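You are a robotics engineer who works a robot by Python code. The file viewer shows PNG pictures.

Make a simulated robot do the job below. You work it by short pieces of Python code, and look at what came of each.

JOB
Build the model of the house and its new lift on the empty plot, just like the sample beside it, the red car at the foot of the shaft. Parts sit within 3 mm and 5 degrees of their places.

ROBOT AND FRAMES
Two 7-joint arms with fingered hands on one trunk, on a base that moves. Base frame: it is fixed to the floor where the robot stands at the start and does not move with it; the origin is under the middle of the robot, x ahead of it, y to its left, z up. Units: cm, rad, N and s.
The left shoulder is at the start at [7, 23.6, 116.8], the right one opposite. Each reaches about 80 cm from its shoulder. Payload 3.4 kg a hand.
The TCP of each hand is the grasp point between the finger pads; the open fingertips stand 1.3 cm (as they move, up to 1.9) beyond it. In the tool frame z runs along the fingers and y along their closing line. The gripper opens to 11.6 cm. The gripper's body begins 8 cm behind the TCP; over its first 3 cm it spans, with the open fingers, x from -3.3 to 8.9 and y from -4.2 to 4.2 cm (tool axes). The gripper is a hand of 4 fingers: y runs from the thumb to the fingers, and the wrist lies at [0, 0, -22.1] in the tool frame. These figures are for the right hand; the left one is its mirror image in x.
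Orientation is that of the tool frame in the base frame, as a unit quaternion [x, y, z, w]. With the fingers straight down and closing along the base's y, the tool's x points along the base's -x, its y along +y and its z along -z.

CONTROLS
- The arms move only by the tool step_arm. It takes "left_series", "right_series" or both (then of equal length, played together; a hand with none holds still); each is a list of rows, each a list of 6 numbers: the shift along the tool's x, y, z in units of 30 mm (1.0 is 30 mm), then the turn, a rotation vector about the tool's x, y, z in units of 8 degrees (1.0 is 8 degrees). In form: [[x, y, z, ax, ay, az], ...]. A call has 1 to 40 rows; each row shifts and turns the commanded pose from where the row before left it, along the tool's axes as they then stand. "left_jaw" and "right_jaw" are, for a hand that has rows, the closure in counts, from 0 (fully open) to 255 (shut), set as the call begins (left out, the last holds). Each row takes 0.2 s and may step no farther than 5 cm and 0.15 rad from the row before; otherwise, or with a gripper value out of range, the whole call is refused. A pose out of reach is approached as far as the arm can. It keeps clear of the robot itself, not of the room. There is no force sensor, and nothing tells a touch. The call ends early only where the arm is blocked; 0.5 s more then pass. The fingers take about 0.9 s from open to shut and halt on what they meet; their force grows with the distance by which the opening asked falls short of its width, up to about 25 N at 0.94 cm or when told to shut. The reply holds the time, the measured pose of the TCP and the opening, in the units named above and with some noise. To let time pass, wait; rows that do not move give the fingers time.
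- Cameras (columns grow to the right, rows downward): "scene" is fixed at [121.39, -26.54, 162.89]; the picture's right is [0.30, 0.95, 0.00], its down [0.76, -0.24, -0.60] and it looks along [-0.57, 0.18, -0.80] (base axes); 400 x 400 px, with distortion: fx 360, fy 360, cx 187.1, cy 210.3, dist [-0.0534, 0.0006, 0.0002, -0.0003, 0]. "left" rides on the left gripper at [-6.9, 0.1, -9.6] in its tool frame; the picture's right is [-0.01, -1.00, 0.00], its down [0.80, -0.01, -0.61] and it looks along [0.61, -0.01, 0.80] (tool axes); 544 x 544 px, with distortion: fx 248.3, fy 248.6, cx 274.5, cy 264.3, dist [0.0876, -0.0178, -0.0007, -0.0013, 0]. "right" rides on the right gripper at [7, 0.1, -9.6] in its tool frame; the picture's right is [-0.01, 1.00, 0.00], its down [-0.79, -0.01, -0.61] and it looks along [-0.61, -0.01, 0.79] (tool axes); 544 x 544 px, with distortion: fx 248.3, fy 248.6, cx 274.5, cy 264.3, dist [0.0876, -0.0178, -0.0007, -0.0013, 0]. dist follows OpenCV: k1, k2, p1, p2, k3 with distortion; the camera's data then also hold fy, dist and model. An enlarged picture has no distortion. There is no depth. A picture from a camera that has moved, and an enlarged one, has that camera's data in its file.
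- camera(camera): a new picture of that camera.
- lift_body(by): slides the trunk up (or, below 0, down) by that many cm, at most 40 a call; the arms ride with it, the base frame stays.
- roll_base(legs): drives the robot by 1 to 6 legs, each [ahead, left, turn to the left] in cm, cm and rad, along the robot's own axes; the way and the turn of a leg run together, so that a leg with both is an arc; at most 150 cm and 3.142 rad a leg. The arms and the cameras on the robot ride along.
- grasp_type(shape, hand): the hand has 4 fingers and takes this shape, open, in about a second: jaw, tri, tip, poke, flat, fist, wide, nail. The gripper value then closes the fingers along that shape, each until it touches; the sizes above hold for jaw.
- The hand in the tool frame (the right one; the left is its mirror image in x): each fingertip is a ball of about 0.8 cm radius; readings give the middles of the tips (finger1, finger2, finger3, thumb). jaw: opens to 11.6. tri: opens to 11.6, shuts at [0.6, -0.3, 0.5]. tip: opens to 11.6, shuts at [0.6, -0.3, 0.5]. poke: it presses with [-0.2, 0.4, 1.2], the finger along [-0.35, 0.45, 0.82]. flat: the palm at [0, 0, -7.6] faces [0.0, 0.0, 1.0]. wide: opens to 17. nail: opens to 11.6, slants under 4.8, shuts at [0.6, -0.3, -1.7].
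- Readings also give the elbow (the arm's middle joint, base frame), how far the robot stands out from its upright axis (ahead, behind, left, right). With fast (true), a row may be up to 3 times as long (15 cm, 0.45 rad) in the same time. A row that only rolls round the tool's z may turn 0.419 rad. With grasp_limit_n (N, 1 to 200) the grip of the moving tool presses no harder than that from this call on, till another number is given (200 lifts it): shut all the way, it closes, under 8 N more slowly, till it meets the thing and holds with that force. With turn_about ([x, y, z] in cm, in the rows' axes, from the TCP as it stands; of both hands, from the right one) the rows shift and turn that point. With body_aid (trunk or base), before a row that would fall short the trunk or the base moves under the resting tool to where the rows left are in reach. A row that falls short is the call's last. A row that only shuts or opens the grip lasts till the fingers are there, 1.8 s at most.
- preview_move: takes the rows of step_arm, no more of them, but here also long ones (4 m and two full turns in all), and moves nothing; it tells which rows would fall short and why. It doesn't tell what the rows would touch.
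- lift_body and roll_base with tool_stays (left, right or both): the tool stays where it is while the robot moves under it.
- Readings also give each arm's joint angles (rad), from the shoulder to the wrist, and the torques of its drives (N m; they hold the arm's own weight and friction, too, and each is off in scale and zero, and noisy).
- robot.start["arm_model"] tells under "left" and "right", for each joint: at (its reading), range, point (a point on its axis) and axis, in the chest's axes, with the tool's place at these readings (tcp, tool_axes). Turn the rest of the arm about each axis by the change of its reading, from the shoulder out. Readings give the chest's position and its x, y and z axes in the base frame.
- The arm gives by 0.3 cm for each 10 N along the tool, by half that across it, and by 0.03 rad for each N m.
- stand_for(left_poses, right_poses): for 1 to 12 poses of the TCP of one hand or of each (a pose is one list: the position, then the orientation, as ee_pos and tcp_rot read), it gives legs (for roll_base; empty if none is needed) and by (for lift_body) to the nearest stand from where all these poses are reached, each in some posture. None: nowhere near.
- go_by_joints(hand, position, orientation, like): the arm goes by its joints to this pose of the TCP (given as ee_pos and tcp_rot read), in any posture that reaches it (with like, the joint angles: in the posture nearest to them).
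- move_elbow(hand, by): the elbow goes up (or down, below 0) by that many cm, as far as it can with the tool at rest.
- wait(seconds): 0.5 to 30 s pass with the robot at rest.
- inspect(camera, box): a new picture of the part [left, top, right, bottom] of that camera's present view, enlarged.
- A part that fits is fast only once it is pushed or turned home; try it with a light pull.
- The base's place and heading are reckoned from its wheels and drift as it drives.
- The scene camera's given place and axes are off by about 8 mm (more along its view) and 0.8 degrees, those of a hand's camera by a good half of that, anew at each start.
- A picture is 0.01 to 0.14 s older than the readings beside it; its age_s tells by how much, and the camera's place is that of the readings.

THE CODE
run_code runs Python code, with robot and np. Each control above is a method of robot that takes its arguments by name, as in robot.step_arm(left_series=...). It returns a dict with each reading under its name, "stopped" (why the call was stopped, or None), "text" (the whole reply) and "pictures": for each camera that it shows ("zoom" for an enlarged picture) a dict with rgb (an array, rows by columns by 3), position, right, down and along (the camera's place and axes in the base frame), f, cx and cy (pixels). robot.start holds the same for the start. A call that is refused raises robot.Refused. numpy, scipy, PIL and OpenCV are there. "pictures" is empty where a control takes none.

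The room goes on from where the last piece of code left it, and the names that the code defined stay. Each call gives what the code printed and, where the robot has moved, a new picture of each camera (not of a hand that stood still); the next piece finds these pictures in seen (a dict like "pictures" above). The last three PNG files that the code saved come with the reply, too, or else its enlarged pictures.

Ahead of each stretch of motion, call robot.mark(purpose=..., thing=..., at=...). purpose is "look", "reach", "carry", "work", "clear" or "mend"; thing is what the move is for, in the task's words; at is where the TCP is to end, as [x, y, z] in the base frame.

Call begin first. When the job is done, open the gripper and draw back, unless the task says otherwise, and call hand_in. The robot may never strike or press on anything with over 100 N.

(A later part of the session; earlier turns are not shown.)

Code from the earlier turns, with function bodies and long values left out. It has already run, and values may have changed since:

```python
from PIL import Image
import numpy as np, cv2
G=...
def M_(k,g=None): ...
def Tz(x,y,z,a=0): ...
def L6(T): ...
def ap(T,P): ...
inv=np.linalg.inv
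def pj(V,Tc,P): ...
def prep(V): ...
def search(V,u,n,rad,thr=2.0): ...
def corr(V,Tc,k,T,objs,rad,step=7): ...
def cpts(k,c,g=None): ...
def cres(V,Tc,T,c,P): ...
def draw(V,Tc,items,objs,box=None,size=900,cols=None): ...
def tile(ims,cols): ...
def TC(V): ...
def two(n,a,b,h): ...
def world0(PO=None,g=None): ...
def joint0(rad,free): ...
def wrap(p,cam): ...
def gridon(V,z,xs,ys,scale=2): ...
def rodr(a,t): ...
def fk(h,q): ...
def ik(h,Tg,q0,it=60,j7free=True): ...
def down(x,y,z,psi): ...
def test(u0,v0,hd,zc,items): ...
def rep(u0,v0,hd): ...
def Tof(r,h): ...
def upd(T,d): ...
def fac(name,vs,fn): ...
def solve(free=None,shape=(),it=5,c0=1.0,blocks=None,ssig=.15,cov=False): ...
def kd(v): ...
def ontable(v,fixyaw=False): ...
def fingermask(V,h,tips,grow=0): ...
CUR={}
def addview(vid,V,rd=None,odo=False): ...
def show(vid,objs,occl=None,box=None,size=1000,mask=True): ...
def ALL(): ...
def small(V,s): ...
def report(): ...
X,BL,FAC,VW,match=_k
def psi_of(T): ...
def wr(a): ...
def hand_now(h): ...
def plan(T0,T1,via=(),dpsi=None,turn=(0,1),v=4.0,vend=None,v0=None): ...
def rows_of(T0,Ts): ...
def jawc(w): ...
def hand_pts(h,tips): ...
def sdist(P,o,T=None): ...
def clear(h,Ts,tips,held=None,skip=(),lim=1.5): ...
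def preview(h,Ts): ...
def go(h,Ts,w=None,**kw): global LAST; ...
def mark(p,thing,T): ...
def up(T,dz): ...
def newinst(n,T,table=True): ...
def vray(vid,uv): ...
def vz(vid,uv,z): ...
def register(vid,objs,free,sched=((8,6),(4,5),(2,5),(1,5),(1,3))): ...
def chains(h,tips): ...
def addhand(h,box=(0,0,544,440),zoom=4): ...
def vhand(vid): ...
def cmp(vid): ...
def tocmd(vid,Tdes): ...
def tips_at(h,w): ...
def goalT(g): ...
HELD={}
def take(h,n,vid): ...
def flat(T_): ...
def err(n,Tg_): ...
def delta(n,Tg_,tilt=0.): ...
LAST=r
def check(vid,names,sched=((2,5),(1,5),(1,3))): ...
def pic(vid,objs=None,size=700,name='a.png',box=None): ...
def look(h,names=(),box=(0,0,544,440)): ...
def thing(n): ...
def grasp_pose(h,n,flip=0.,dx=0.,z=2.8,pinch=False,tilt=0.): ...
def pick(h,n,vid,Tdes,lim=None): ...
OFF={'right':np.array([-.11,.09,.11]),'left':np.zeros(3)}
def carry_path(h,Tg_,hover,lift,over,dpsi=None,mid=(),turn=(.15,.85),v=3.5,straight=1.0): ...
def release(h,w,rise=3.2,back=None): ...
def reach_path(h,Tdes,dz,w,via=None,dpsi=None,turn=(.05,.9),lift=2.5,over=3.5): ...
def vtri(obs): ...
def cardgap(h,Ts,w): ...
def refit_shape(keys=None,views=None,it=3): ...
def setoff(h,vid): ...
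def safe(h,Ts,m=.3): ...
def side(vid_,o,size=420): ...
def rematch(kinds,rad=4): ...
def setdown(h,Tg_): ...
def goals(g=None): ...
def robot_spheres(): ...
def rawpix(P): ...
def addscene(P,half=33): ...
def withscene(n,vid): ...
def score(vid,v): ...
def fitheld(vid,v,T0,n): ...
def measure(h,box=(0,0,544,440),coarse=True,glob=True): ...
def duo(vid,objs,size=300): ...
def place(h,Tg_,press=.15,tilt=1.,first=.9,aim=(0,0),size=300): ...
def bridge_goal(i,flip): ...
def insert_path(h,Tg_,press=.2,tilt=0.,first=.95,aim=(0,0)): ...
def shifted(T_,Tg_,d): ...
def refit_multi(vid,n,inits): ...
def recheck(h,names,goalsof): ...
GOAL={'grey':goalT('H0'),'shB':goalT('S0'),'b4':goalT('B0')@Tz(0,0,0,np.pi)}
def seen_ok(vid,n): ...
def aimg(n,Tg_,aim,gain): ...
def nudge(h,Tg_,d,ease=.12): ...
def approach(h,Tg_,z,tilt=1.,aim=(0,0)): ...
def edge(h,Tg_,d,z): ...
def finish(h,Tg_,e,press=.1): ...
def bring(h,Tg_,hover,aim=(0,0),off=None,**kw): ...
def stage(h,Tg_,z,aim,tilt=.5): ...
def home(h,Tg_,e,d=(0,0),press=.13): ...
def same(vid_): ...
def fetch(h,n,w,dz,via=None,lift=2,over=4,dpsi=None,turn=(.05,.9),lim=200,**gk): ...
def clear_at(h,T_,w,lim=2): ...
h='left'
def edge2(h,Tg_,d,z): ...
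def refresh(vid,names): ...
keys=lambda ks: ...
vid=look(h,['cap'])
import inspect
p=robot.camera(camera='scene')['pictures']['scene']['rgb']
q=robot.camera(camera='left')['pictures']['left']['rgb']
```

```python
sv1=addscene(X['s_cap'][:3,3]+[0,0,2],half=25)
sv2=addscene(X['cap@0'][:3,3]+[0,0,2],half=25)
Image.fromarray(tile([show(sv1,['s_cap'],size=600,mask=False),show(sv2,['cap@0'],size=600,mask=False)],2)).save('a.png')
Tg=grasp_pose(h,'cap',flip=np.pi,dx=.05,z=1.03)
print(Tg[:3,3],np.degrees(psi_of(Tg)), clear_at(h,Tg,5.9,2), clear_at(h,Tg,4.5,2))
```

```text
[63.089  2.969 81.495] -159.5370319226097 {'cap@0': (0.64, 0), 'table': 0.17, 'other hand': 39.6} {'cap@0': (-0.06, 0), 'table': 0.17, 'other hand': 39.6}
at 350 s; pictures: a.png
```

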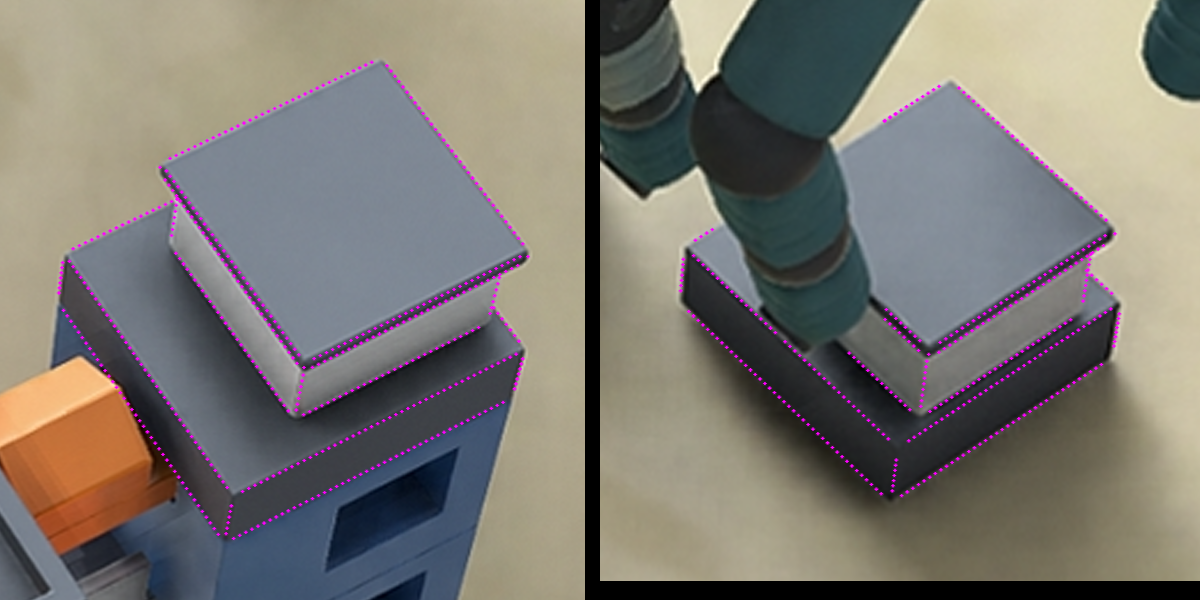

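```python
setoff(h,vid); print(OFF[h])
pick(h,'cap',vid,grasp_pose(h,'cap',flip=np.pi,dx=.05,z=1.05),lim=200)
print({k:v for k,v in LAST.items() if 'open' in k or 'width' in k or 'ee_pos' in k})
GOAL['cap']=goalT('cap'); Gs=GOAL['cap']
print(L6(inv(GOAL['shC'])@X[CUR['shC']])*[1,1,1,57.3,57.3,57.3])
Ts=carry_path(h,Gs,1.9,lift=12,over=3.0,mid=[[67.5,-3,104.5],[69.5,-12,108],[68,-22,107.5]],turn=(.1,.85))
print(np.array([np.r_[T_[:3,3],np.degrees(psi_of(T_))] for T_ in Ts]).round(1))
Image.fromarray(robot.camera(camera='left')['pictures']['left']['rgb']).save('a.png')
```

```text
[ 0.032 -0.025  0.092]
{'cap@0': (0.53, 5), 'table': 0.05, 'other hand': 39.4}
t 351.7 rows 6 stopped None width 5.89 | cam-cmd [-0.015  0.094  0.115] [ 0.04  0.03 -0.13] | read-cam [-0.02  0.02  0.03] q [ 1.52  0.47 -2.04  1.78 -1.73  1.1  -0.3 ] chest 120.36
t 353.1 rows 1 stopped None width 4.03 | cam-cmd [-0.022  0.104  0.094] [ 0.05  0.02 -0.12] | read-cam [-0.02  0.02  0.02] q [ 1.52  0.47 -2.04  1.78 -1.73  1.1  -0.3 ] chest 120.36
[[-1.94, 2.95, 0.58], [1.89, 2.79, 0.48], [1.9, -2.69, 0.38], [-1.85, -2.73, 0.46]]
{'left_ee_pos': [63.01, 3.12, 81.54], 'left_width': 4.03, 'right_ee_pos': [80.93, -41.9, 104.18], 'right_width': 6.44}
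[-0.01  -0.034 -0.048  0.144  0.112 -0.141]
21 psi 111.0 [ 64.515 -27.187 103.937] {'shC@7': (1.81, 20), 'held-shC@7': (1.31, 20), 'held-ob@7': (0.8, 20), 'table': 0.15, 'other hand': 8.0} every row is in reach
[[  63.1    3.    81.8 -159.4]
 [  63.1    3.    82.8 -159.4]
 [  63.1    3.    84.9 -159.4]
 [  63.1    3.    87.6 -160.5]
 [  63.2    2.7   90.9 -165.6]
 [  63.8    2.    94.2 -172.5]
 [  64.6    0.9   97.2  179.7]
 [  65.6   -0.5   99.8  171.7]
 [  66.6   -2.   102.1  163.7]
 [  67.4   -3.9  104.   155.8]
 [  68.2   -6.1  105.6  147.8]
 [  68.7   -8.7  106.7  139.8]
 [  69.   -11.7  107.4  131.9]
 [  69.   -15.   107.8  124. ]
 [  68.5  -18.4  107.7  117.2]
 [  67.6  -21.7  107.5  111.9]
 [  66.3  -24.6  107.2  111. ]
 [  64.9  -26.6  106.6  111. ]
 [  64.5  -27.2  105.1  111. ]
 [  64.5  -27.2  104.2  111. ]
 [  64.5  -27.2  103.9  111. ]]
at 353 s; pictures: scene, left, a.png
```

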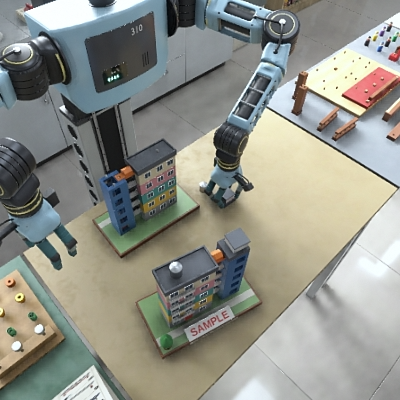

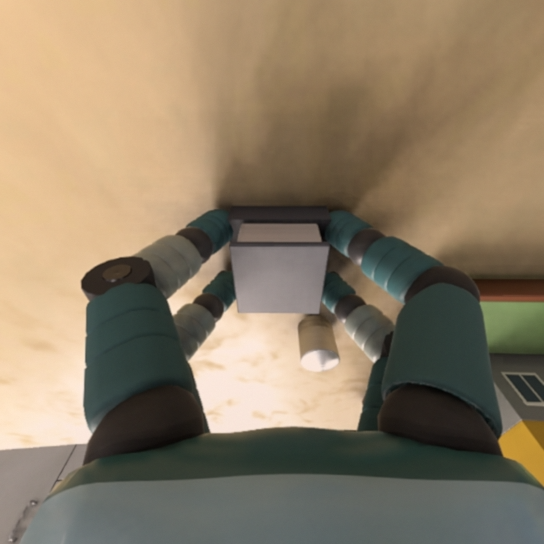

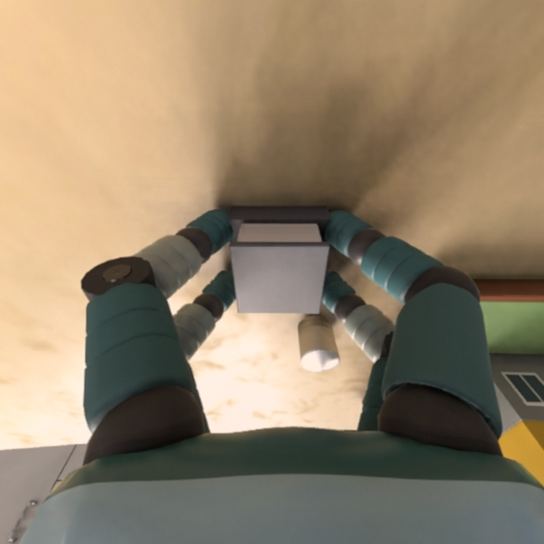

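```python
vid,e=bring(h,Gs,1.9,aim=(0,-.02),off=(-.05,.06,.03),lift=12,over=3.0,mid=[[67.5,-3,104.5],[69.5,-12,108],[68,-22,107.5]],turn=(.1,.85))
```

```text
21 psi 111.0 [ 64.579 -27.279 103.999] {'shC@7': (1.9, 20), 'held-shC@7': (1.32, 20), 'held-ob@7': (0.92, 20), 'table': 0.15, 'other hand': 7.9} every row is in reach
Traceback (most recent call last):
  File "code126", line 2, in <module>
    vid,e=bring(h,Gs,1.9,aim=(0,-.02),off=(-.05,.06,.03),lift=12,over=3.0,mid=[[67.5,-3,104.5],[69.5,-12,108],[68,-22,107.5]],turn=(.1,.85))
          ~~~~~^^^^^^^^^^^^^^^^^^^^^^^^^^^^^^^^^^^^^^^^^^^^^^^^^^^^^^^^^^^^^^^^^^^^^^^^^^^^^^^^^^^^^^^^^^^^^^^^^^^^^^^^^^^^^^^^^^^^^^^^^^^^^
  File "code76", line 11, in bring
    Ts=carry_path(h,Tg_@Tz(*aim,0),hover,**kw); safe(h,Ts); mark('carry',thing(n),Ts[-1]); go(h,Ts)
                                                ~~~~^^^^^^
  File "code43", line 8, in safe
    assert min(v[0] if isinstance(v,tuple) else v for v in c.values())>m,c
           ^^^^^^^^^^^^^^^^^^^^^^^^^^^^^^^^^^^^^^^^^^^^^^^^^^^^^^^^^^^^^
AssertionError: {'shC@7': (1.9, 20), 'held-shC@7': (1.32, 20), 'held-ob@7': (0.92, 20), 'table': 0.15, 'other hand': 7.9}
at 353 s; pictures: scene
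```

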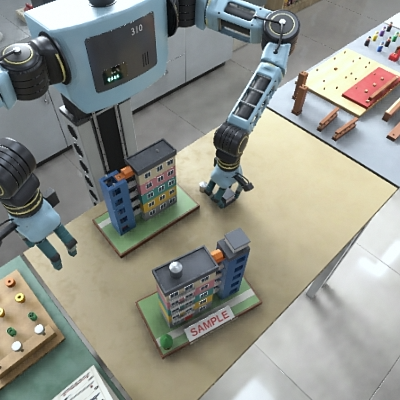

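```python
OFF[h]=np.array([-.05,.06,.03])
Ts=carry_path(h,Gs@Tz(0,-.02,0),1.9,lift=12,over=3.0,mid=[[67.5,-3,104.5],[69.5,-12,108],[68,-22,107.5]],turn=(.1,.85))
safe(h,Ts[2:]); mark('carry',thing('cap'),Ts[-1]); go(h,Ts)
vid=measure(h); e=err('cap',Gs); duo(vid,[CUR['cap']],450)
```

```text
21 psi 111.0 [ 64.579 -27.279 103.999] {'shC@7': (1.9, 20), 'held-shC@7': (1.32, 20), 'held-ob@7': (0.92, 20), 'table': 0.15, 'other hand': 7.9} every row is in reach
t 357.8 rows 21 stopped None width 4.02 | cam-cmd [ 0.065 -0.136  0.174] [ 0.09  0.09 -0.07] | read-cam [-0.08  0.17 -0.  ] q [ 1.82 -0.39 -1.57  1.3  -1.32  1.54 -1.53] chest 120.58
L198 off [0.053 0.008 0.142]
scene adds (154, np.float64(0.35)) shift [ 0.003  0.016  0.007  0.25   0.065 -0.118]
in-hand change [ 0.046  0.103  0.096 -0.357 -0.095  0.773] score 0.73 n 375
cap vs goal (cm, deg) [ 0.128  0.16   2.108 -0.37   0.044  0.678]
at 358 s; pictures: scene, left, a.png
```

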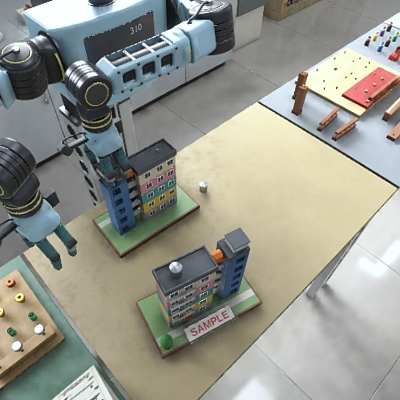

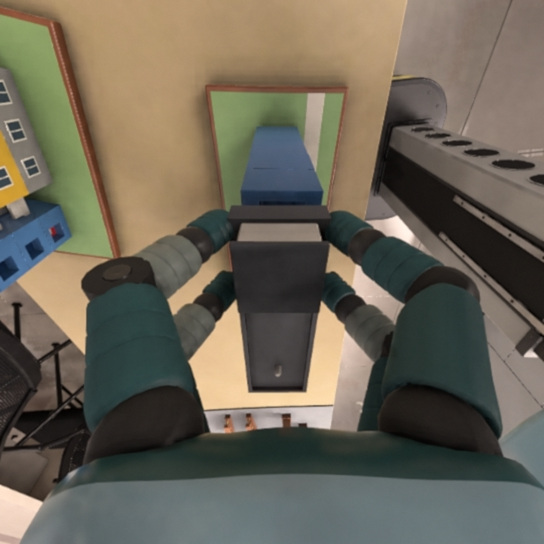

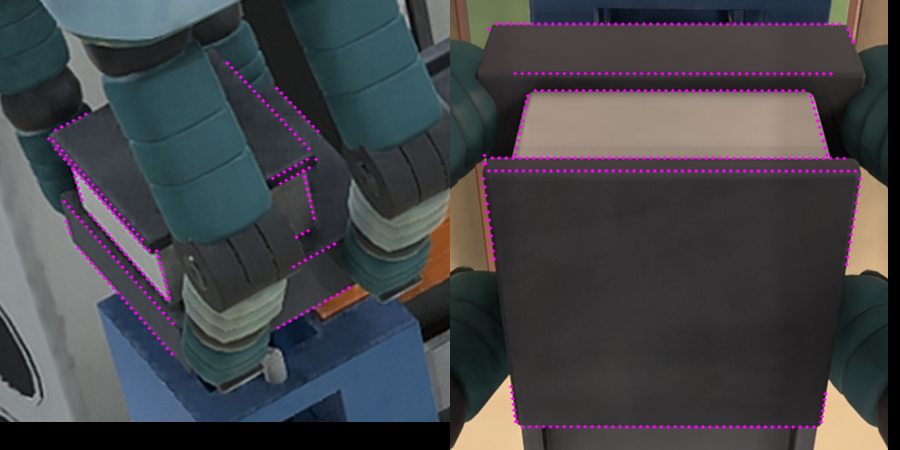

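```python
err('shC',GOAL['shC'])
vid,e=stage(h,Gs,.95,aim=(0.02,0.01),tilt=.5)
```

```text
shC vs goal (cm, deg) [-0.009 -0.035 -0.049  0.138  0.108 -0.15 ]
t 359.2 rows 5 stopped None width 4.02 | cam-cmd [-0.164 -0.062  0.006] [0.15 0.3  0.06] | read-cam [ 0.08  0.06 -0.07] q [ 1.8  -0.38 -1.59  1.33 -1.34  1.52 -1.52] chest 120.58
L200 off [-0.079  0.009  0.045]
scene adds (145, np.float64(0.27)) shift [-0.003  0.004  0.004  0.102  0.092  0.008]
in-hand change [-0.002 -0.01   0.007 -0.142  0.077  0.065] score 0.71 n 370
cap vs goal (cm, deg) [-0.035 -0.129  0.859 -0.563  0.219  0.227]
at 359 s; pictures: scene, left, a.png
```

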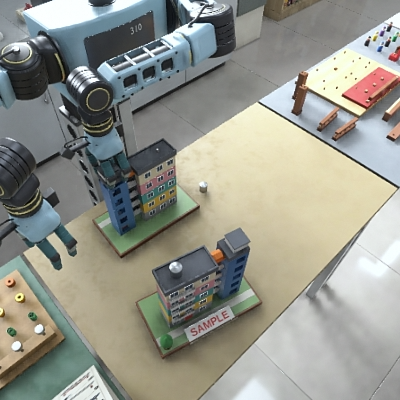

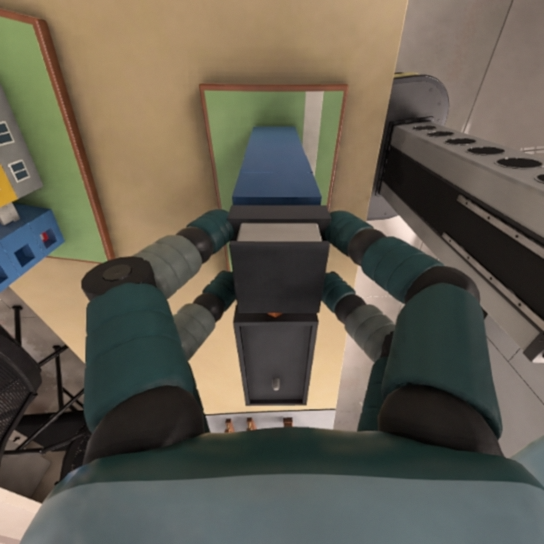

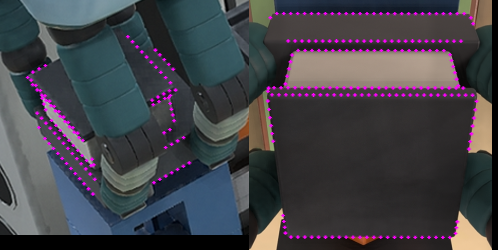

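```python
vid,e=edge2(h,Gs,(0.012,0.05),.47)
if e[2]<.62:
    vid,e=finish(h,Gs,e,press=.15)
```

```text
t 360.1 rows 3 stopped None width 4.02 | cam-cmd [-0.124 -0.119  0.022] [0.03 0.29 0.06] | read-cam [0.09 0.07 0.03] q [ 1.8  -0.39 -1.6   1.32 -1.34  1.51 -1.53] chest 120.58
L202 off [-0.018 -0.05   0.085]
scene adds (145, np.float64(0.23)) shift [0.01  0.004 0.018 0.127 0.073 0.049]
in-hand change [ 0.005 -0.003  0.009 -0.025  0.01   0.057] score 0.72 n 370
cap vs goal (cm, deg) [ 0.06  -0.047  0.518 -0.612  0.178  0.278]
asked [0.012 0.05 ] got [0.095 0.083]
t 361.0 rows 3 stopped None width 4.02 | cam-cmd [-0.002 -0.052  0.205] [-0.01  0.28 -0.03] | read-cam [ 0.02  0.02 -0.05] q [ 1.79 -0.38 -1.61  1.33 -1.35  1.5  -1.52] chest 120.58
L204 off [ 0.003 -0.01   0.196]
scene adds (141, np.float64(0.24)) shift [-0.009  0.008 -0.005  0.122  0.084 -0.057]
in-hand change [-0.005  0.011 -0.004  0.353 -0.206 -0.057] score 0.67 n 373
cap vs goal (cm, deg) [ 0.025 -0.001 -0.043 -0.23  -0.002  0.227]
at 361 s; pictures: scene, left, a.png
```

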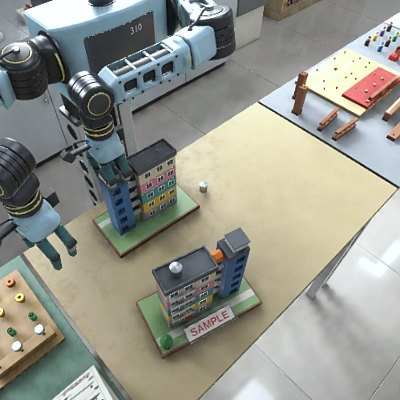

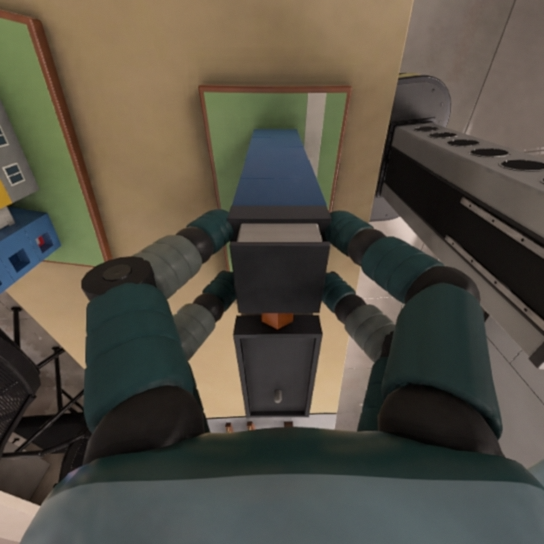

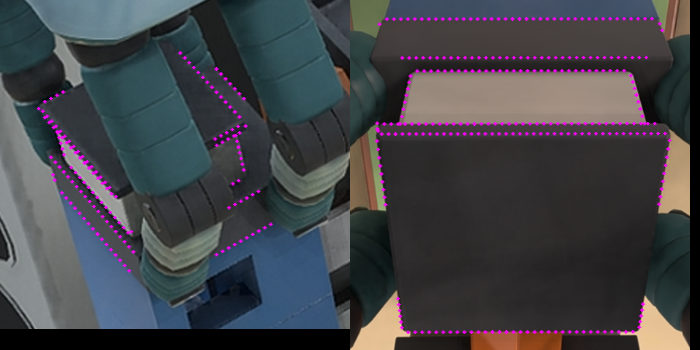

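```python
assert abs(e[2])<.08
release(h,5.9,rise=4.4)
vid=recheck(h,['cap','roof'],GOAL)
Image.fromarray(tile([show(vid,[CUR['roof']],size=700,mask=False),show(measure.sv,[CUR['cap']],size=700,mask=False)],2)).save('a.png')
```

```text
release {'cap@4': (0.51, 1), 'table': 20.52, 'other hand': 8.1}
t 363.4 rows 6 stopped None width 5.91 | cam-cmd [-0.035  0.141  0.1  ] [-0.02 -0.03  0.1 ] | read-cam [ 0.13 -0.12 -0.04] q [ 1.88 -0.38 -1.54  1.31 -1.27  1.56 -1.54] chest 120.22
0.75 0.83 cap vs goal (cm, deg) [ 0.024 -0.011 -0.061  0.039  0.001  0.132]
0.88 0.95 roof vs goal (cm, deg) [-0.094 -0.06  -0.033  0.074  0.026  0.468]
at 363 s; pictures: scene, left, a.png
```

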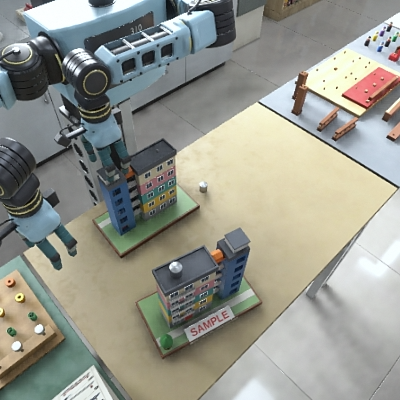

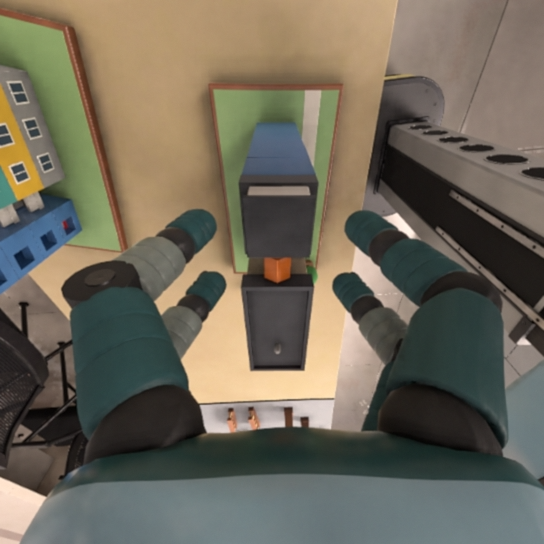

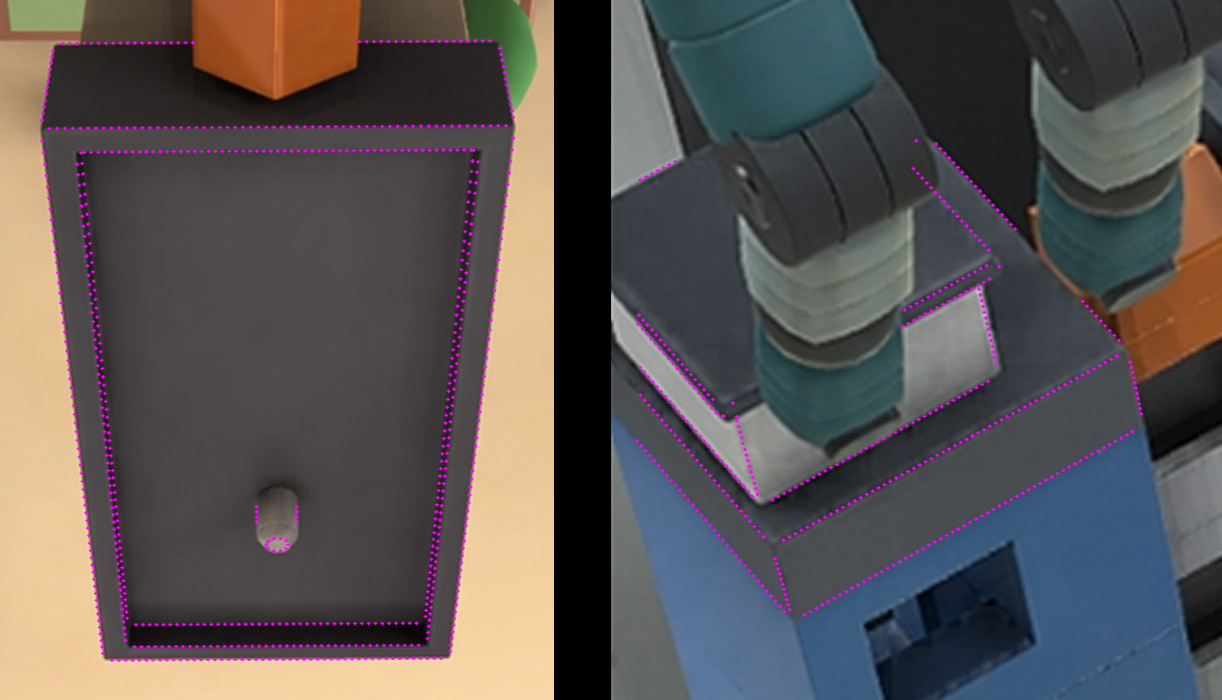

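```python
R_=X[CUR['roof']]
svp=addscene(ap(R_,[-2,0,1.5]),half=16)
svt=addscene(X['tank@0'][:3,3]+[0,0,1.5],half=16)
svs=addscene(X['s_tank'][:3,3]+[0,0,1.5],half=16)
Image.fromarray(tile([show(svp,[CUR['roof']],size=600,mask=False),show(svt,['tank@0'],size=600,mask=False),show(svs,['s_tank'],size=600,mask=False)],3)).save('a.png')
print(X['tank@0'][:3,3], np.degrees(psi_of(X['tank@0'])), [k[0] for k in BL if k[1]=='tank@0'])
src=open('vis.py').read() if True else ''
i=src.find("'tank'"); print(src[i-600:i+700])
```

```text
[57.777 -1.701 79.999] 0.6173135555401174 ['S0', 'L1', 'R1', 'R8', 'R9', 'R10', 'R11', 'R12', 'R13', 'L16', 'L17', 'L18', 'R28', 'R30', 'R32', 'R34', 'R36', 'R38', 'R40', 'R42', 'R44', 'R47', 'R49', 'R51', 'R53', 'L59', 'L61', 'L74', 'L94', 'L122', 'L132', 'L147', 'L160', 'L171', 'L195']
']/2,g['FH'],g['Fr']
        m.rect(-a,a,-b,b,0); m.rect(-a,a,-b,b,H); m.vert(-a,a,-b,b,0,H); m.rect(-a+r,a-r,-b+r,b-r,H)
        m.occ(-a,a,-b,b,0,g['Fz'])
        for s_ in(-1,1): m.occ(-a,a,s_*b,s_*(b-r),0,H); m.occ(s_*a,s_*(a-r),-b,b,0,H)
        m.peg(g['Fp'],0,g['Fz'],g['pr'],g['ph']); m.rect(-a+r,a-r,-b+r,b-r,g['Fz']); m.circ(g['Fp'],0,g['Fz']+.76,.165,10)
    elif k=='cap':
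        a,b=g['SL']/2,g['SW']/2; c=g['Mc']; m.box(-a,a,-b,b,0,g['MH'])
        m.box(c-g['Mw'],c+g['Mw'],-g['Mw'],g['Mw'],g['MH'],g['MH2']); m.box(c-g['Mr'],c+g['Mr'],-g['Mr'],g['Mr'],g['MH2'],g['MH3'])
    elif k=='tank':
        m.cone(0,0,0,g['TR'],g['TH'],g['TR']); m.circ(0,0,0,g['TR'],24); m.circ(0,0,g['TH'],g['TR'],24); m.cone(0,0,g['TH'],g['TR'],g['TH2'],.25,occ=False)
        m.occ(-.4,.4,-.4,.4,0,g['TH2']-.1)
    elif k=='tree':
        m.cone(0,0,0,g['ER'],g['EH'],g['ER']); m.circ(0,0,0,g['ER'],24); m.circ(0,0,g['EH'],g['ER'],24)
        pr=[(g['E1'],g['Er1']),(g['E2'],g['Er2']),(g['E2b'],g['Er2']),(g['E3'],g['Er3']),(g['E4'],.2)]
        for (z0,r0),(z1,r1) in zip(pr,pr[1:]):
            m.cone(0,0,z0,r0,z1,r1,occ=False)
            for t in np.arange(4)/4:
                r=min(r0+(r1-r0)*t,r0+(r1-r0)*(t+.25))*.97
                for a in (.3,.785,1.27): m.occ(-r*np.cos(a),r*np.cos(a),-r*np
at 363 s; pictures: a.png
```

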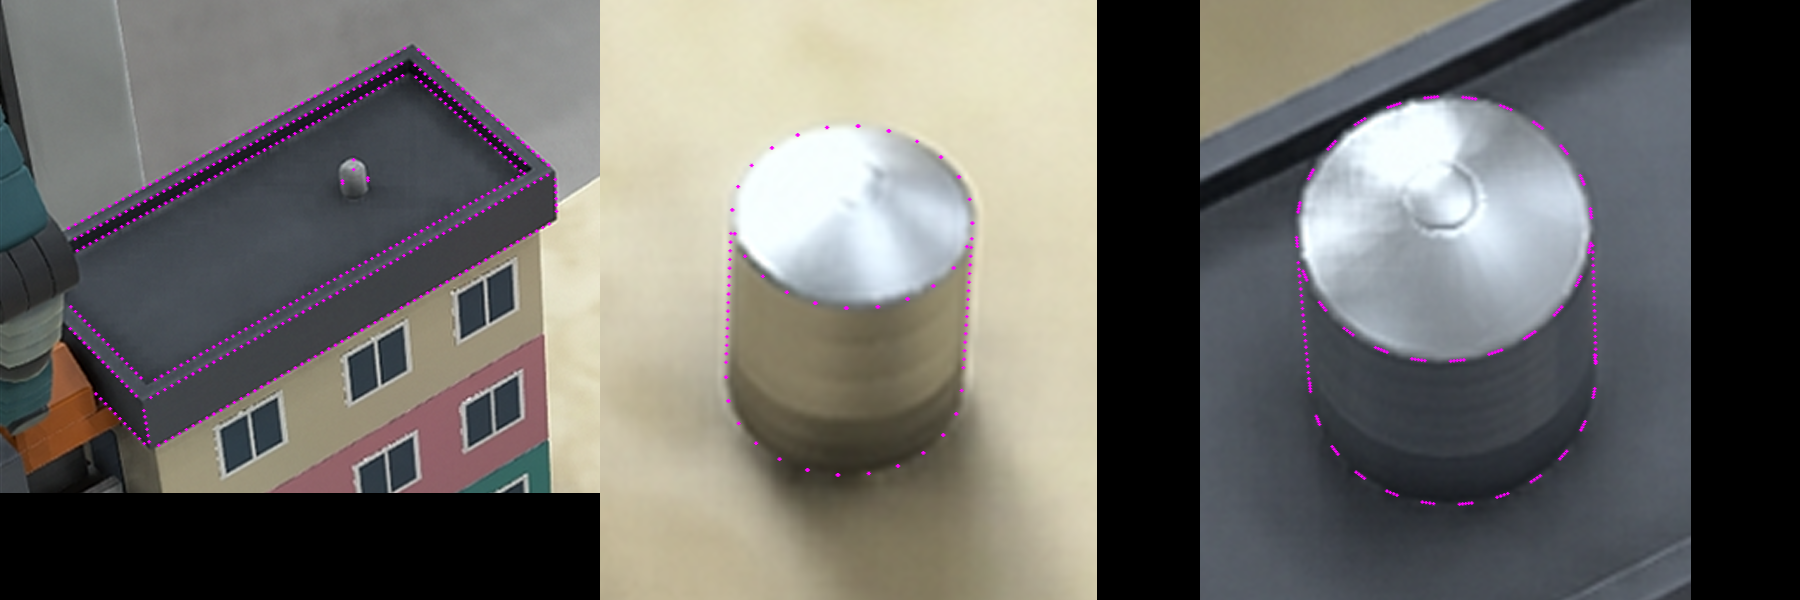

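```python
def pegshow(v,P_,R_,size=450,half=1.0):
    V=VW[v]; Tc=X[V['var']]; c=pj(V,Tc,ap(R_,np.array([[P_[0],P_[1],1.55]])))[0]
    sc=np.linalg.norm(pj(V,Tc,ap(R_,np.array([[P_[0],P_[1]+1,1.55]])))[0]-c); hb=max(sc,20)*half
    box=[c[0]-hb,c[1]-hb,c[0]+hb,c[1]+hb]; s=size/(2*hb); A=np.array([[s,0,-s*box[0]],[0,s,-s*box[1]]])
    out=cv2.warpAffine(V['rgb'],A,(size,size),flags=cv2.INTER_CUBIC)
    out=np.clip((out.astype(float)-20)*1.7,0,255).astype(np.uint8)
    a=np.linspace(0,2*np.pi,24,endpoint=False)
    for r,z in((.3,G['Fz']),(.3,G['Fz']+.62),(.17,G['Fz']+.76)):
        u=pj(V,Tc,ap(R_,np.c_[P_[0]+r*np.cos(a),P_[1]+r*np.sin(a),np.full(24,z)]))
        for p in (u-box[:2])*s: cv2.circle(out,(int(p[0]*16),int(p[1]*16)),20,(255,0,255),-1,cv2.LINE_AA,4)
    return out
R_=X[CUR['roof']]
Image.fromarray(tile([pegshow(v,(p,0),R_) for p in(-2.0,-2.05) for v in(vid,svp,'L200','L204')],4)).save('a.png')
```

```text
at 363 s; pictures: a.png
```

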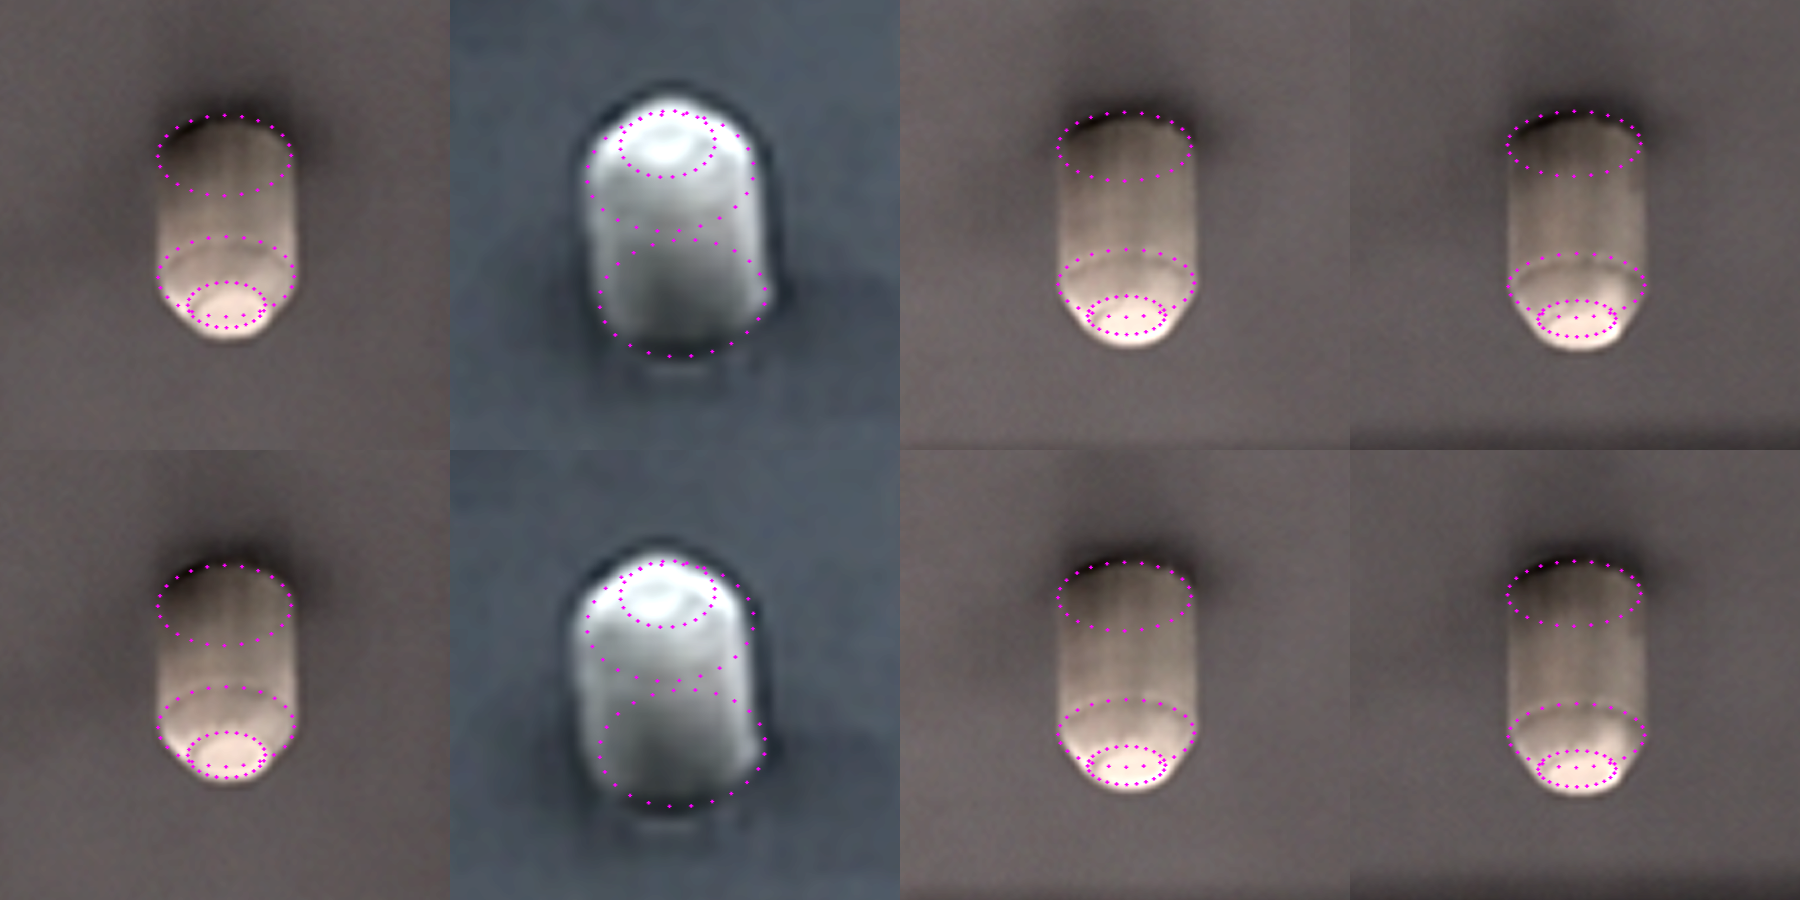

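```python
G['Fp']=-2.0
try: M_.cache_clear()
except Exception as ex: print(ex)
Pk=ap(X[CUR['roof']],np.array([-2.0,0,G['Fz']])); print(Pk, L6(inv(goalT('tank'))@Tz(*Pk,psi_of(goalT('tank'))))[:3])
for ps in(160,175,190):
    fl=np.radians(ps)-psi_of(X['tank@0'])
    Tg=grasp_pose(h,'tank',flip=fl,z=1.85,pinch=True)
    Ts=reach_path(h,Tg,3.8,3.7,via=[[62.5,-19,108.5],[59.5,-7.5,106]],lift=.8,over=6,turn=(.1,.8))
    print(ps,Tg[:3,3],clear_at(h,Tg,3.7,6))
    Tp=down(*(Pk+[0,0,1.85]),np.radians(ps))@Tz(1.88,0,-.47)
    print('  place',Tp[:3,3],clear_at(h,Tp,2.4,3))
print(np.array([np.r_[T_[:3,3],np.degrees(psi_of(T_))] for T_ in Ts]).round(1))
Image.fromarray(np.zeros((8,8,3),np.uint8)).save('a.png')
```

```text
'function' object has no attribute 'cache_clear'
[ 59.794 -14.963 101.765] [-0.093 -0.079 -0.038]
14 psi 160.0 [56.014 -1.143 86.06 ] {'beige@11': (1.61, 6), 'cap@6': (1.25, 0), 'roof@7': (0.25, 6), 'tank@0': (2.32, 13), 'table': 4.73, 'other hand': 8.4} {'table': 25.12, 'other hand': 8.4} every row is in reach
160 [56.009 -1.059 82.319] {'yellow@5': (4.89, 0), 'beige@11': (5.03, 0), 'teal@8': (4.51, 0), 'grey@6': (5.1, 0), 'pink@7': (4.49, 0), 'plot@0': (2.3, 0), 'roof@7': (5.55, 0), 'tank@0': (0.64, 0), 'tree@3': (4.22, 0), 'table': 0.99, 'other hand': 36.9}
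  place [ 58.027 -14.32  104.085] {'beige@11': (1.81, 0), 'roof@7': (0.63, 0), 'table': 22.76, 'other hand': 21.8}
15 psi 175.0 [55.908 -1.622 86.06 ] {'beige@11': (1.4, 7), 'cap@6': (1.25, 0), 'roof@7': (0.1, 7), 'tank@0': (2.37, 14), 'table': 4.73, 'other hand': 8.4} {'table': 25.12, 'other hand': 8.4} every row is in reach
175 [55.903 -1.538 82.319] {'yellow@5': (4.37, 0), 'beige@11': (5.47, 0), 'teal@8': (4.49, 0), 'grey@6': (4.44, 0), 'pink@7': (5.48, 0), 'plot@0': (1.88, 0), 'roof@7': (5.14, 0), 'tank@0': (0.67, 0), 'tree@3': (3.36, 0), 'table': 0.99, 'other hand': 38.1}
  place [ 57.921 -14.799 104.085] {'beige@11': (1.66, 0), 'roof@7': (0.62, 0), 'table': 22.76, 'other hand': 23.0}
17 psi -170.0 [55.929 -2.113 86.06 ] {'beige@11': (1.26, 9), 'cap@6': (1.25, 0), 'roof@7': (0.02, 8), 'tank@0': (2.36, 16), 'table': 4.73, 'other hand': 8.4} {'table': 25.12, 'other hand': 8.4} every row is in reach
190 [55.924 -2.028 82.319] {'yellow@5': (3.99, 0), 'beige@11': (5.01, 0), 'teal@8': (4.12, 0), 'grey@6': (4.07, 0), 'pink@7': (5.02, 0), 'plot@0': (1.65, 0), 'roof@7': (4.68, 0), 'tank@0': (0.65, 0), 'tree@3': (2.85, 0), 'table': 0.99, 'other hand': 38.6}
  place [ 57.943 -15.29  104.085] {'beige@11': (1.58, 0), 'roof@7': (0.71, 0), 'table': 22.76, 'other hand': 24.1}
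[[  64.2  -26.2  107.   110.3]
 [  63.6  -23.7  107.6  110.3]
 [  62.7  -20.   108.   117.3]
 [  62.   -17.1  107.9  125.2]
 [  61.4  -14.6  107.5  133. ]
 [  60.8  -12.4  107.   140.9]
 [  60.2  -10.4  106.2  148.7]
 [  59.6   -8.6  104.9  156.6]
 [  58.9   -7.1  103.2  164.4]
 [  58.3   -5.8  101.2  172.3]
 [  57.6   -4.7   98.7 -179.9]
 [  56.9   -3.6   95.5 -172.2]
 [  56.4   -2.8   92.2 -170. ]
 [  56.1   -2.3   89.5 -170. ]
 [  56.    -2.1   87.4 -170. ]
 [  55.9   -2.1   86.4 -170. ]
 [  55.9   -2.1   86.1 -170. ]]
at 363 s; pictures: scene, a.png
```

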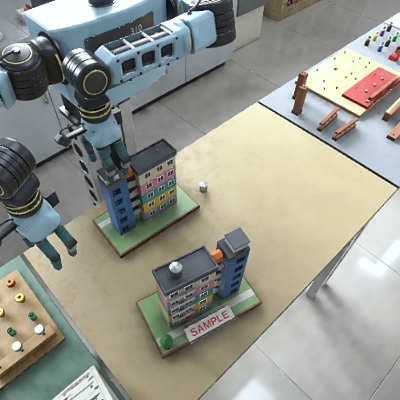

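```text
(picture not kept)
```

```python
fl=np.radians(190)-psi_of(X['tank@0'])
Tg=grasp_pose(h,'tank',flip=fl,z=1.85,pinch=True)
VIA=[[62,-18,109],[57,-2.5,108.5]]
Ts=reach_path(h,Tg,3.8,3.7,via=VIA,lift=1.0,over=9,turn=(.1,.75))
print(np.array([np.r_[T_[:3,3],np.degrees(psi_of(T_))] for T_ in Ts]).round(1))
print(clear(h,Ts,tips_at(h,3.7),lim=5))
```

```text
18 psi -170.0 [55.929 -2.113 86.06 ] {'cap@6': (1.27, 0), 'tank@0': (2.36, 17), 'table': 4.73, 'other hand': 8.4} {'table': 25.15, 'other hand': 8.4} every row is in reach
[[  64.2  -26.3  107.1  110.3]
 [  63.5  -23.8  107.8  110.3]
 [  62.5  -20.1  108.5  116.1]
 [  61.6  -16.9  108.7  124. ]
 [  60.8  -14.3  108.8  131.9]
 [  60.   -11.9  108.8  139.8]
 [  59.3   -9.6  108.7  147.6]
 [  58.5   -7.4  108.4  155.5]
 [  57.8   -5.2  107.5  163.4]
 [  57.1   -3.4  105.8  171.3]
 [  56.6   -2.4  103.1  179.2]
 [  56.3   -2.2   99.6 -173. ]
 [  56.1   -2.2   95.7 -170. ]
 [  56.    -2.1   92.3 -170. ]
 [  56.    -2.1   89.5 -170. ]
 [  55.9   -2.1   87.4 -170. ]
 [  55.9   -2.1   86.4 -170. ]
 [  55.9   -2.1   86.1 -170. ]]
{'yellow@5': (3.98, 17), 'beige@11': (3.73, 12), 'teal@8': (3.94, 15), 'pink@7': (3.86, 13), 'shC@7': (4.03, 0), 'plot@0': (3.94, 17), 'ob@7': (4.07, 0), 'cap@6': (1.27, 0), 'roof@7': (3.32, 12), 'tank@0': (2.36, 17), 'tree@3': (4.2, 17), 'table': 4.73, 'other hand': 8.4}
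at 363 s; pictures: scene
```

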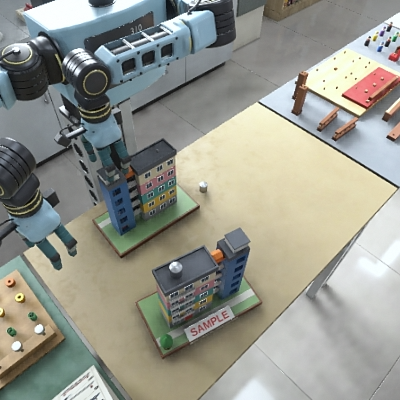

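```python
safe(h,Ts); mark('reach',thing('tank'),Ts[-1]); go(h,Ts,w=3.7)
vid=look(h,['tank']); setoff(h,vid); seen_ok(vid,'tank'); print(X['tank@0'][:3,3],OFF[h],thing('tank'))
pic(vid,['tank@0'],500)
```

```text
t 367.5 rows 18 stopped None width 3.63 | cam-cmd [ 0.026 -0.047  0.079] [-0.07 -0.03 -0.07] | read-cam [-0.17  0.11 -0.06] q [ 1.64  0.49 -2.05  2.13 -1.77  1.17 -0.17] chest 120.38
L211 vision - cmd [-0.08 -0.08  0.09] [ 0.04  0.12 -0.07]
L211 vision - camN [-0.1  -0.04  0.01] [ 0.11  0.14 -0.  ]
L211 vision - read [ 0.06 -0.15  0.07] [ 0.04  0.12 -0.06]
tank@0 moved [ 0.     0.001 -0.     0.003  0.002 -0.1  ] 111 of 111 med 0.4
score 0.71
[57.778 -1.7   79.999] [-0.079 -0.083  0.091] water tank
at 368 s; pictures: scene, left, a.png
```

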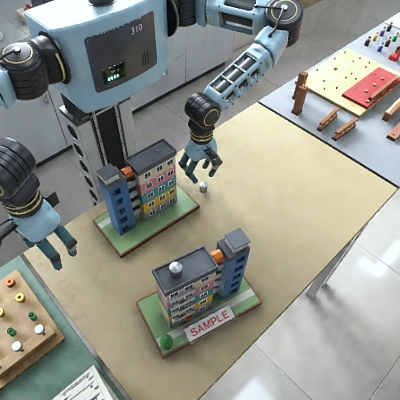

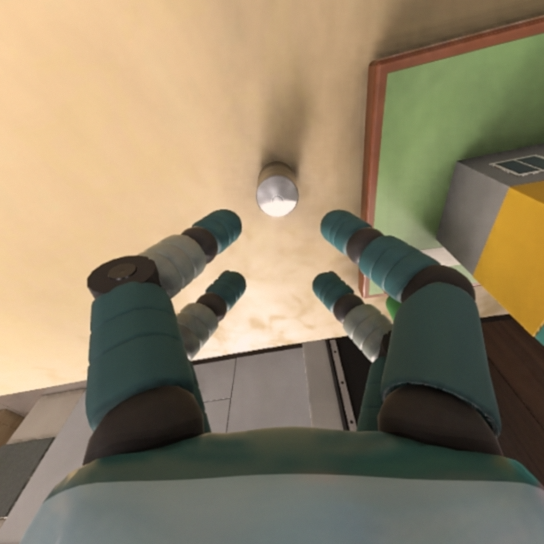

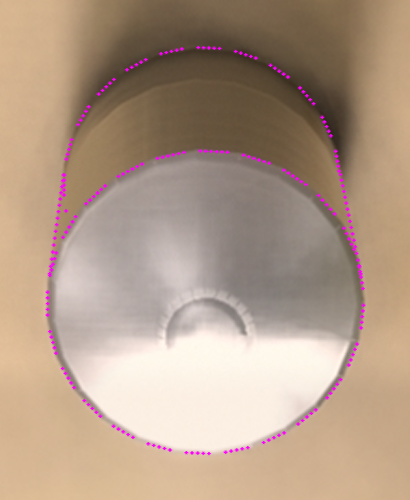

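```python
fl=np.radians(190)-psi_of(X['tank@0'])
pick(h,'tank',vid,grasp_pose(h,'tank',flip=fl,z=1.8,pinch=True),lim=12)
v2=addhand(h); vv=CUR['tank']
print(HELD[h][1][:3,3], vv)
Image.fromarray(draw(VW[v2],X[VW[v2]['var']],[('tank',vhand(v2)@HELD[h][1])],[],size=500)).save('a.png')
```

```text
{'tank@0': (0.49, 4), 'table': 0.79, 'other hand': 38.2}
t 368.9 rows 5 stopped None width 3.63 | cam-cmd [-0.02  -0.124  0.026] [-0.04  0.22 -0.17] | read-cam [ 0.15  0.13 -0.  ] q [ 1.56  0.46 -2.1   2.06 -1.86  1.11 -0.17] chest 120.38
t 370.4 rows 1 stopped None width 1.28 | cam-cmd [-0.022 -0.129  0.031] [-0.06  0.17 -0.16] | read-cam [ 0.15  0.12 -0.01] q [ 1.56  0.46 -2.1   2.06 -1.86  1.11 -0.17] chest 120.38
[[-1.95, 2.04, 0.47], [1.86, 0.82, 0.47], [1.83, -0.92, 0.56], [-1.94, -1.79, 0.5]]
[-1.878  0.     2.274] tank@0
at 370 s; pictures: scene, left, a.png
```

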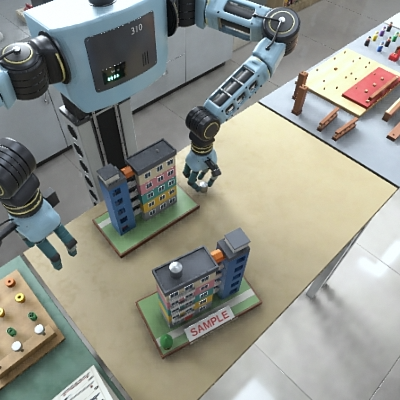

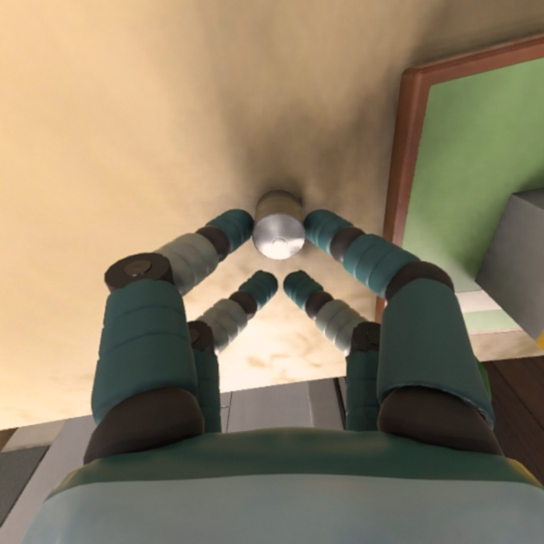

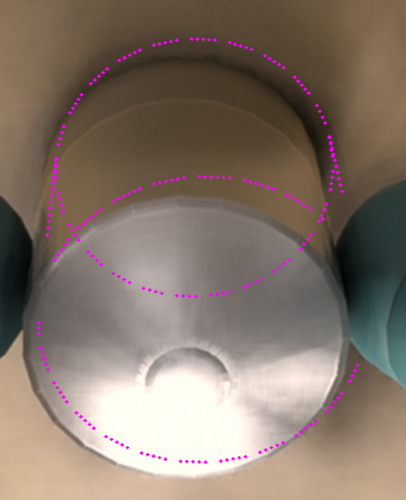

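```python
vid=measure(h); print(HELD[h][1][:3,3], L6(X[CUR['tank']])[3:]*57.3, np.degrees(np.arccos(X[CUR['tank']][2,2])))
duo(vid,[CUR['tank']],400)
Pk=ap(X[CUR['roof']],np.array([-2.0,0,G['Fz']]))
Gs=Tz(*Pk,psi_of(X[CUR['tank']])); GOAL['tank']=Gs
Ts=carry_path(h,Gs,1.9,lift=14,over=2.5,mid=[[56,-2.5,106],[57,-9,109]])
print(np.array([np.r_[T_[:3,3],np.degrees(psi_of(T_))] for T_ in Ts]).round(1))
print(clear(h,Ts,LAST[h+'_fingertips'],held=(CUR['tank'],HELD[h][1]),lim=4))
```

```text
L213 off [ 0.079 -0.119 -0.047]
scene adds (42, np.float64(1.36)) shift [ 0.026  0.01   0.104 -0.426  0.577  0.009]
in-hand change [-0.186  0.063 -0.027 -1.877 -0.339 -0.029] score 0.59 n 103
[-1.705  0.093  2.3  ] [-2.041 -0.208  0.165] 2.051206659239475
16 psi -170.2 [ 58.062 -15.296 106.007] {'held-roof@7': (1.51, 15), 'table': 0.91, 'other hand': 23.7} every row is in reach
[[  56.    -1.9   82.6 -169.9]
 [  56.    -1.9   83.6 -169.9]
 [  56.    -1.9   85.6 -169.9]
 [  56.    -1.9   88.3 -169.9]
 [  56.    -2.    91.6 -170. ]
 [  56.    -2.    95.  -170. ]
 [  56.    -2.1   98.4 -170. ]
 [  56.    -2.3  101.8 -170.1]
 [  56.1   -3.2  105.1 -170.1]
 [  56.5   -5.6  107.4 -170.2]
 [  57.    -8.7  108.5 -170.2]
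 [  57.5  -11.8  108.8 -170.2]
 [  57.9  -14.2  108.4 -170.2]
 [  58.1  -15.3  107.1 -170.2]
 [  58.1  -15.3  106.3 -170.2]
 [  58.1  -15.3  106.  -170.2]]
{'beige@11': (3.6, 15), 'held-beige@11': (2.51, 15), 'plot@0': (2.25, 0), 'roof@7': (2.58, 15), 'held-roof@7': (1.51, 15), 'tree@3': (3.74, 0), 'table': 0.91, 'other hand': 23.7}
at 370 s; pictures: scene, a.png
```

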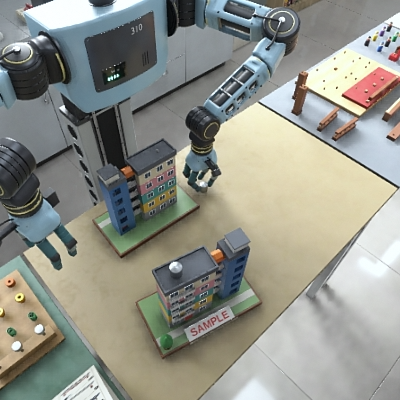

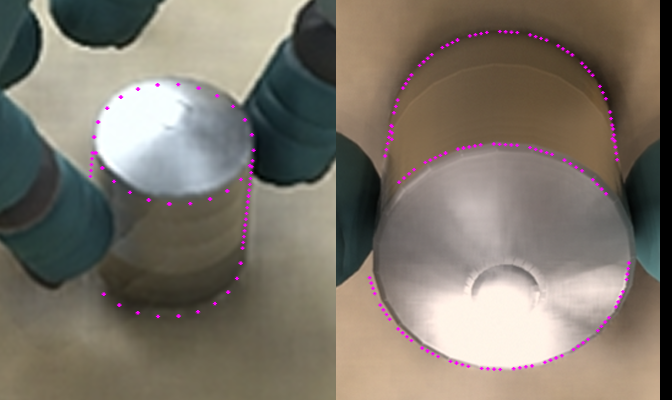

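```python
old=CUR['tank']; sv=measure.sv
BL.pop((vid,old),None); BL.pop((sv,old),None)
T0=Tz(*X[old][:2,3],80.0,psi_of(X[old]))
v=newinst('tank',T0,table=False)
fac('p:'+v,[v],lambda T,T0=T0:L6(inv(T0)@T)/[.3,.3,.01,.003,.003,.002])
for rad in(8,6,4,3):
    match(vid,[v],rad,ALL()); match(sv,[v],min(rad,5),ALL(),step=3); solve([v,'cam:'+vid],it=4)
    print(X[v][:3,3],(inv(vhand(vid))@X[v])[:3,3],score(vid,v),score(sv,v),np.median(np.abs(BL[vid,v]['r'])),np.median(np.abs(BL[sv,v]['r'])))
duo(vid,[v],500)
```

```text
[57.767 -1.639 80.005] [-1.728  0.113  2.176] 0.5103322707250215 0.7263446241405364 0.7841830209931167 0.5178690513017024
[57.76  -1.631 79.999] [-1.723  0.116  2.2  ] 0.4617732357865568 0.7620479094135754 1.1103815693219778 0.504280672627416
[57.756 -1.629 79.998] [-1.72   0.114  2.212] 0.49999528618485567 0.7654377371946014 1.0615036655044436 0.427292472873531
[57.754 -1.629 79.998] [-1.718  0.114  2.211] 0.5279027733619159 0.7870488208607119 0.9691188084702705 0.41898305963794114
at 370 s; pictures: a.png
```

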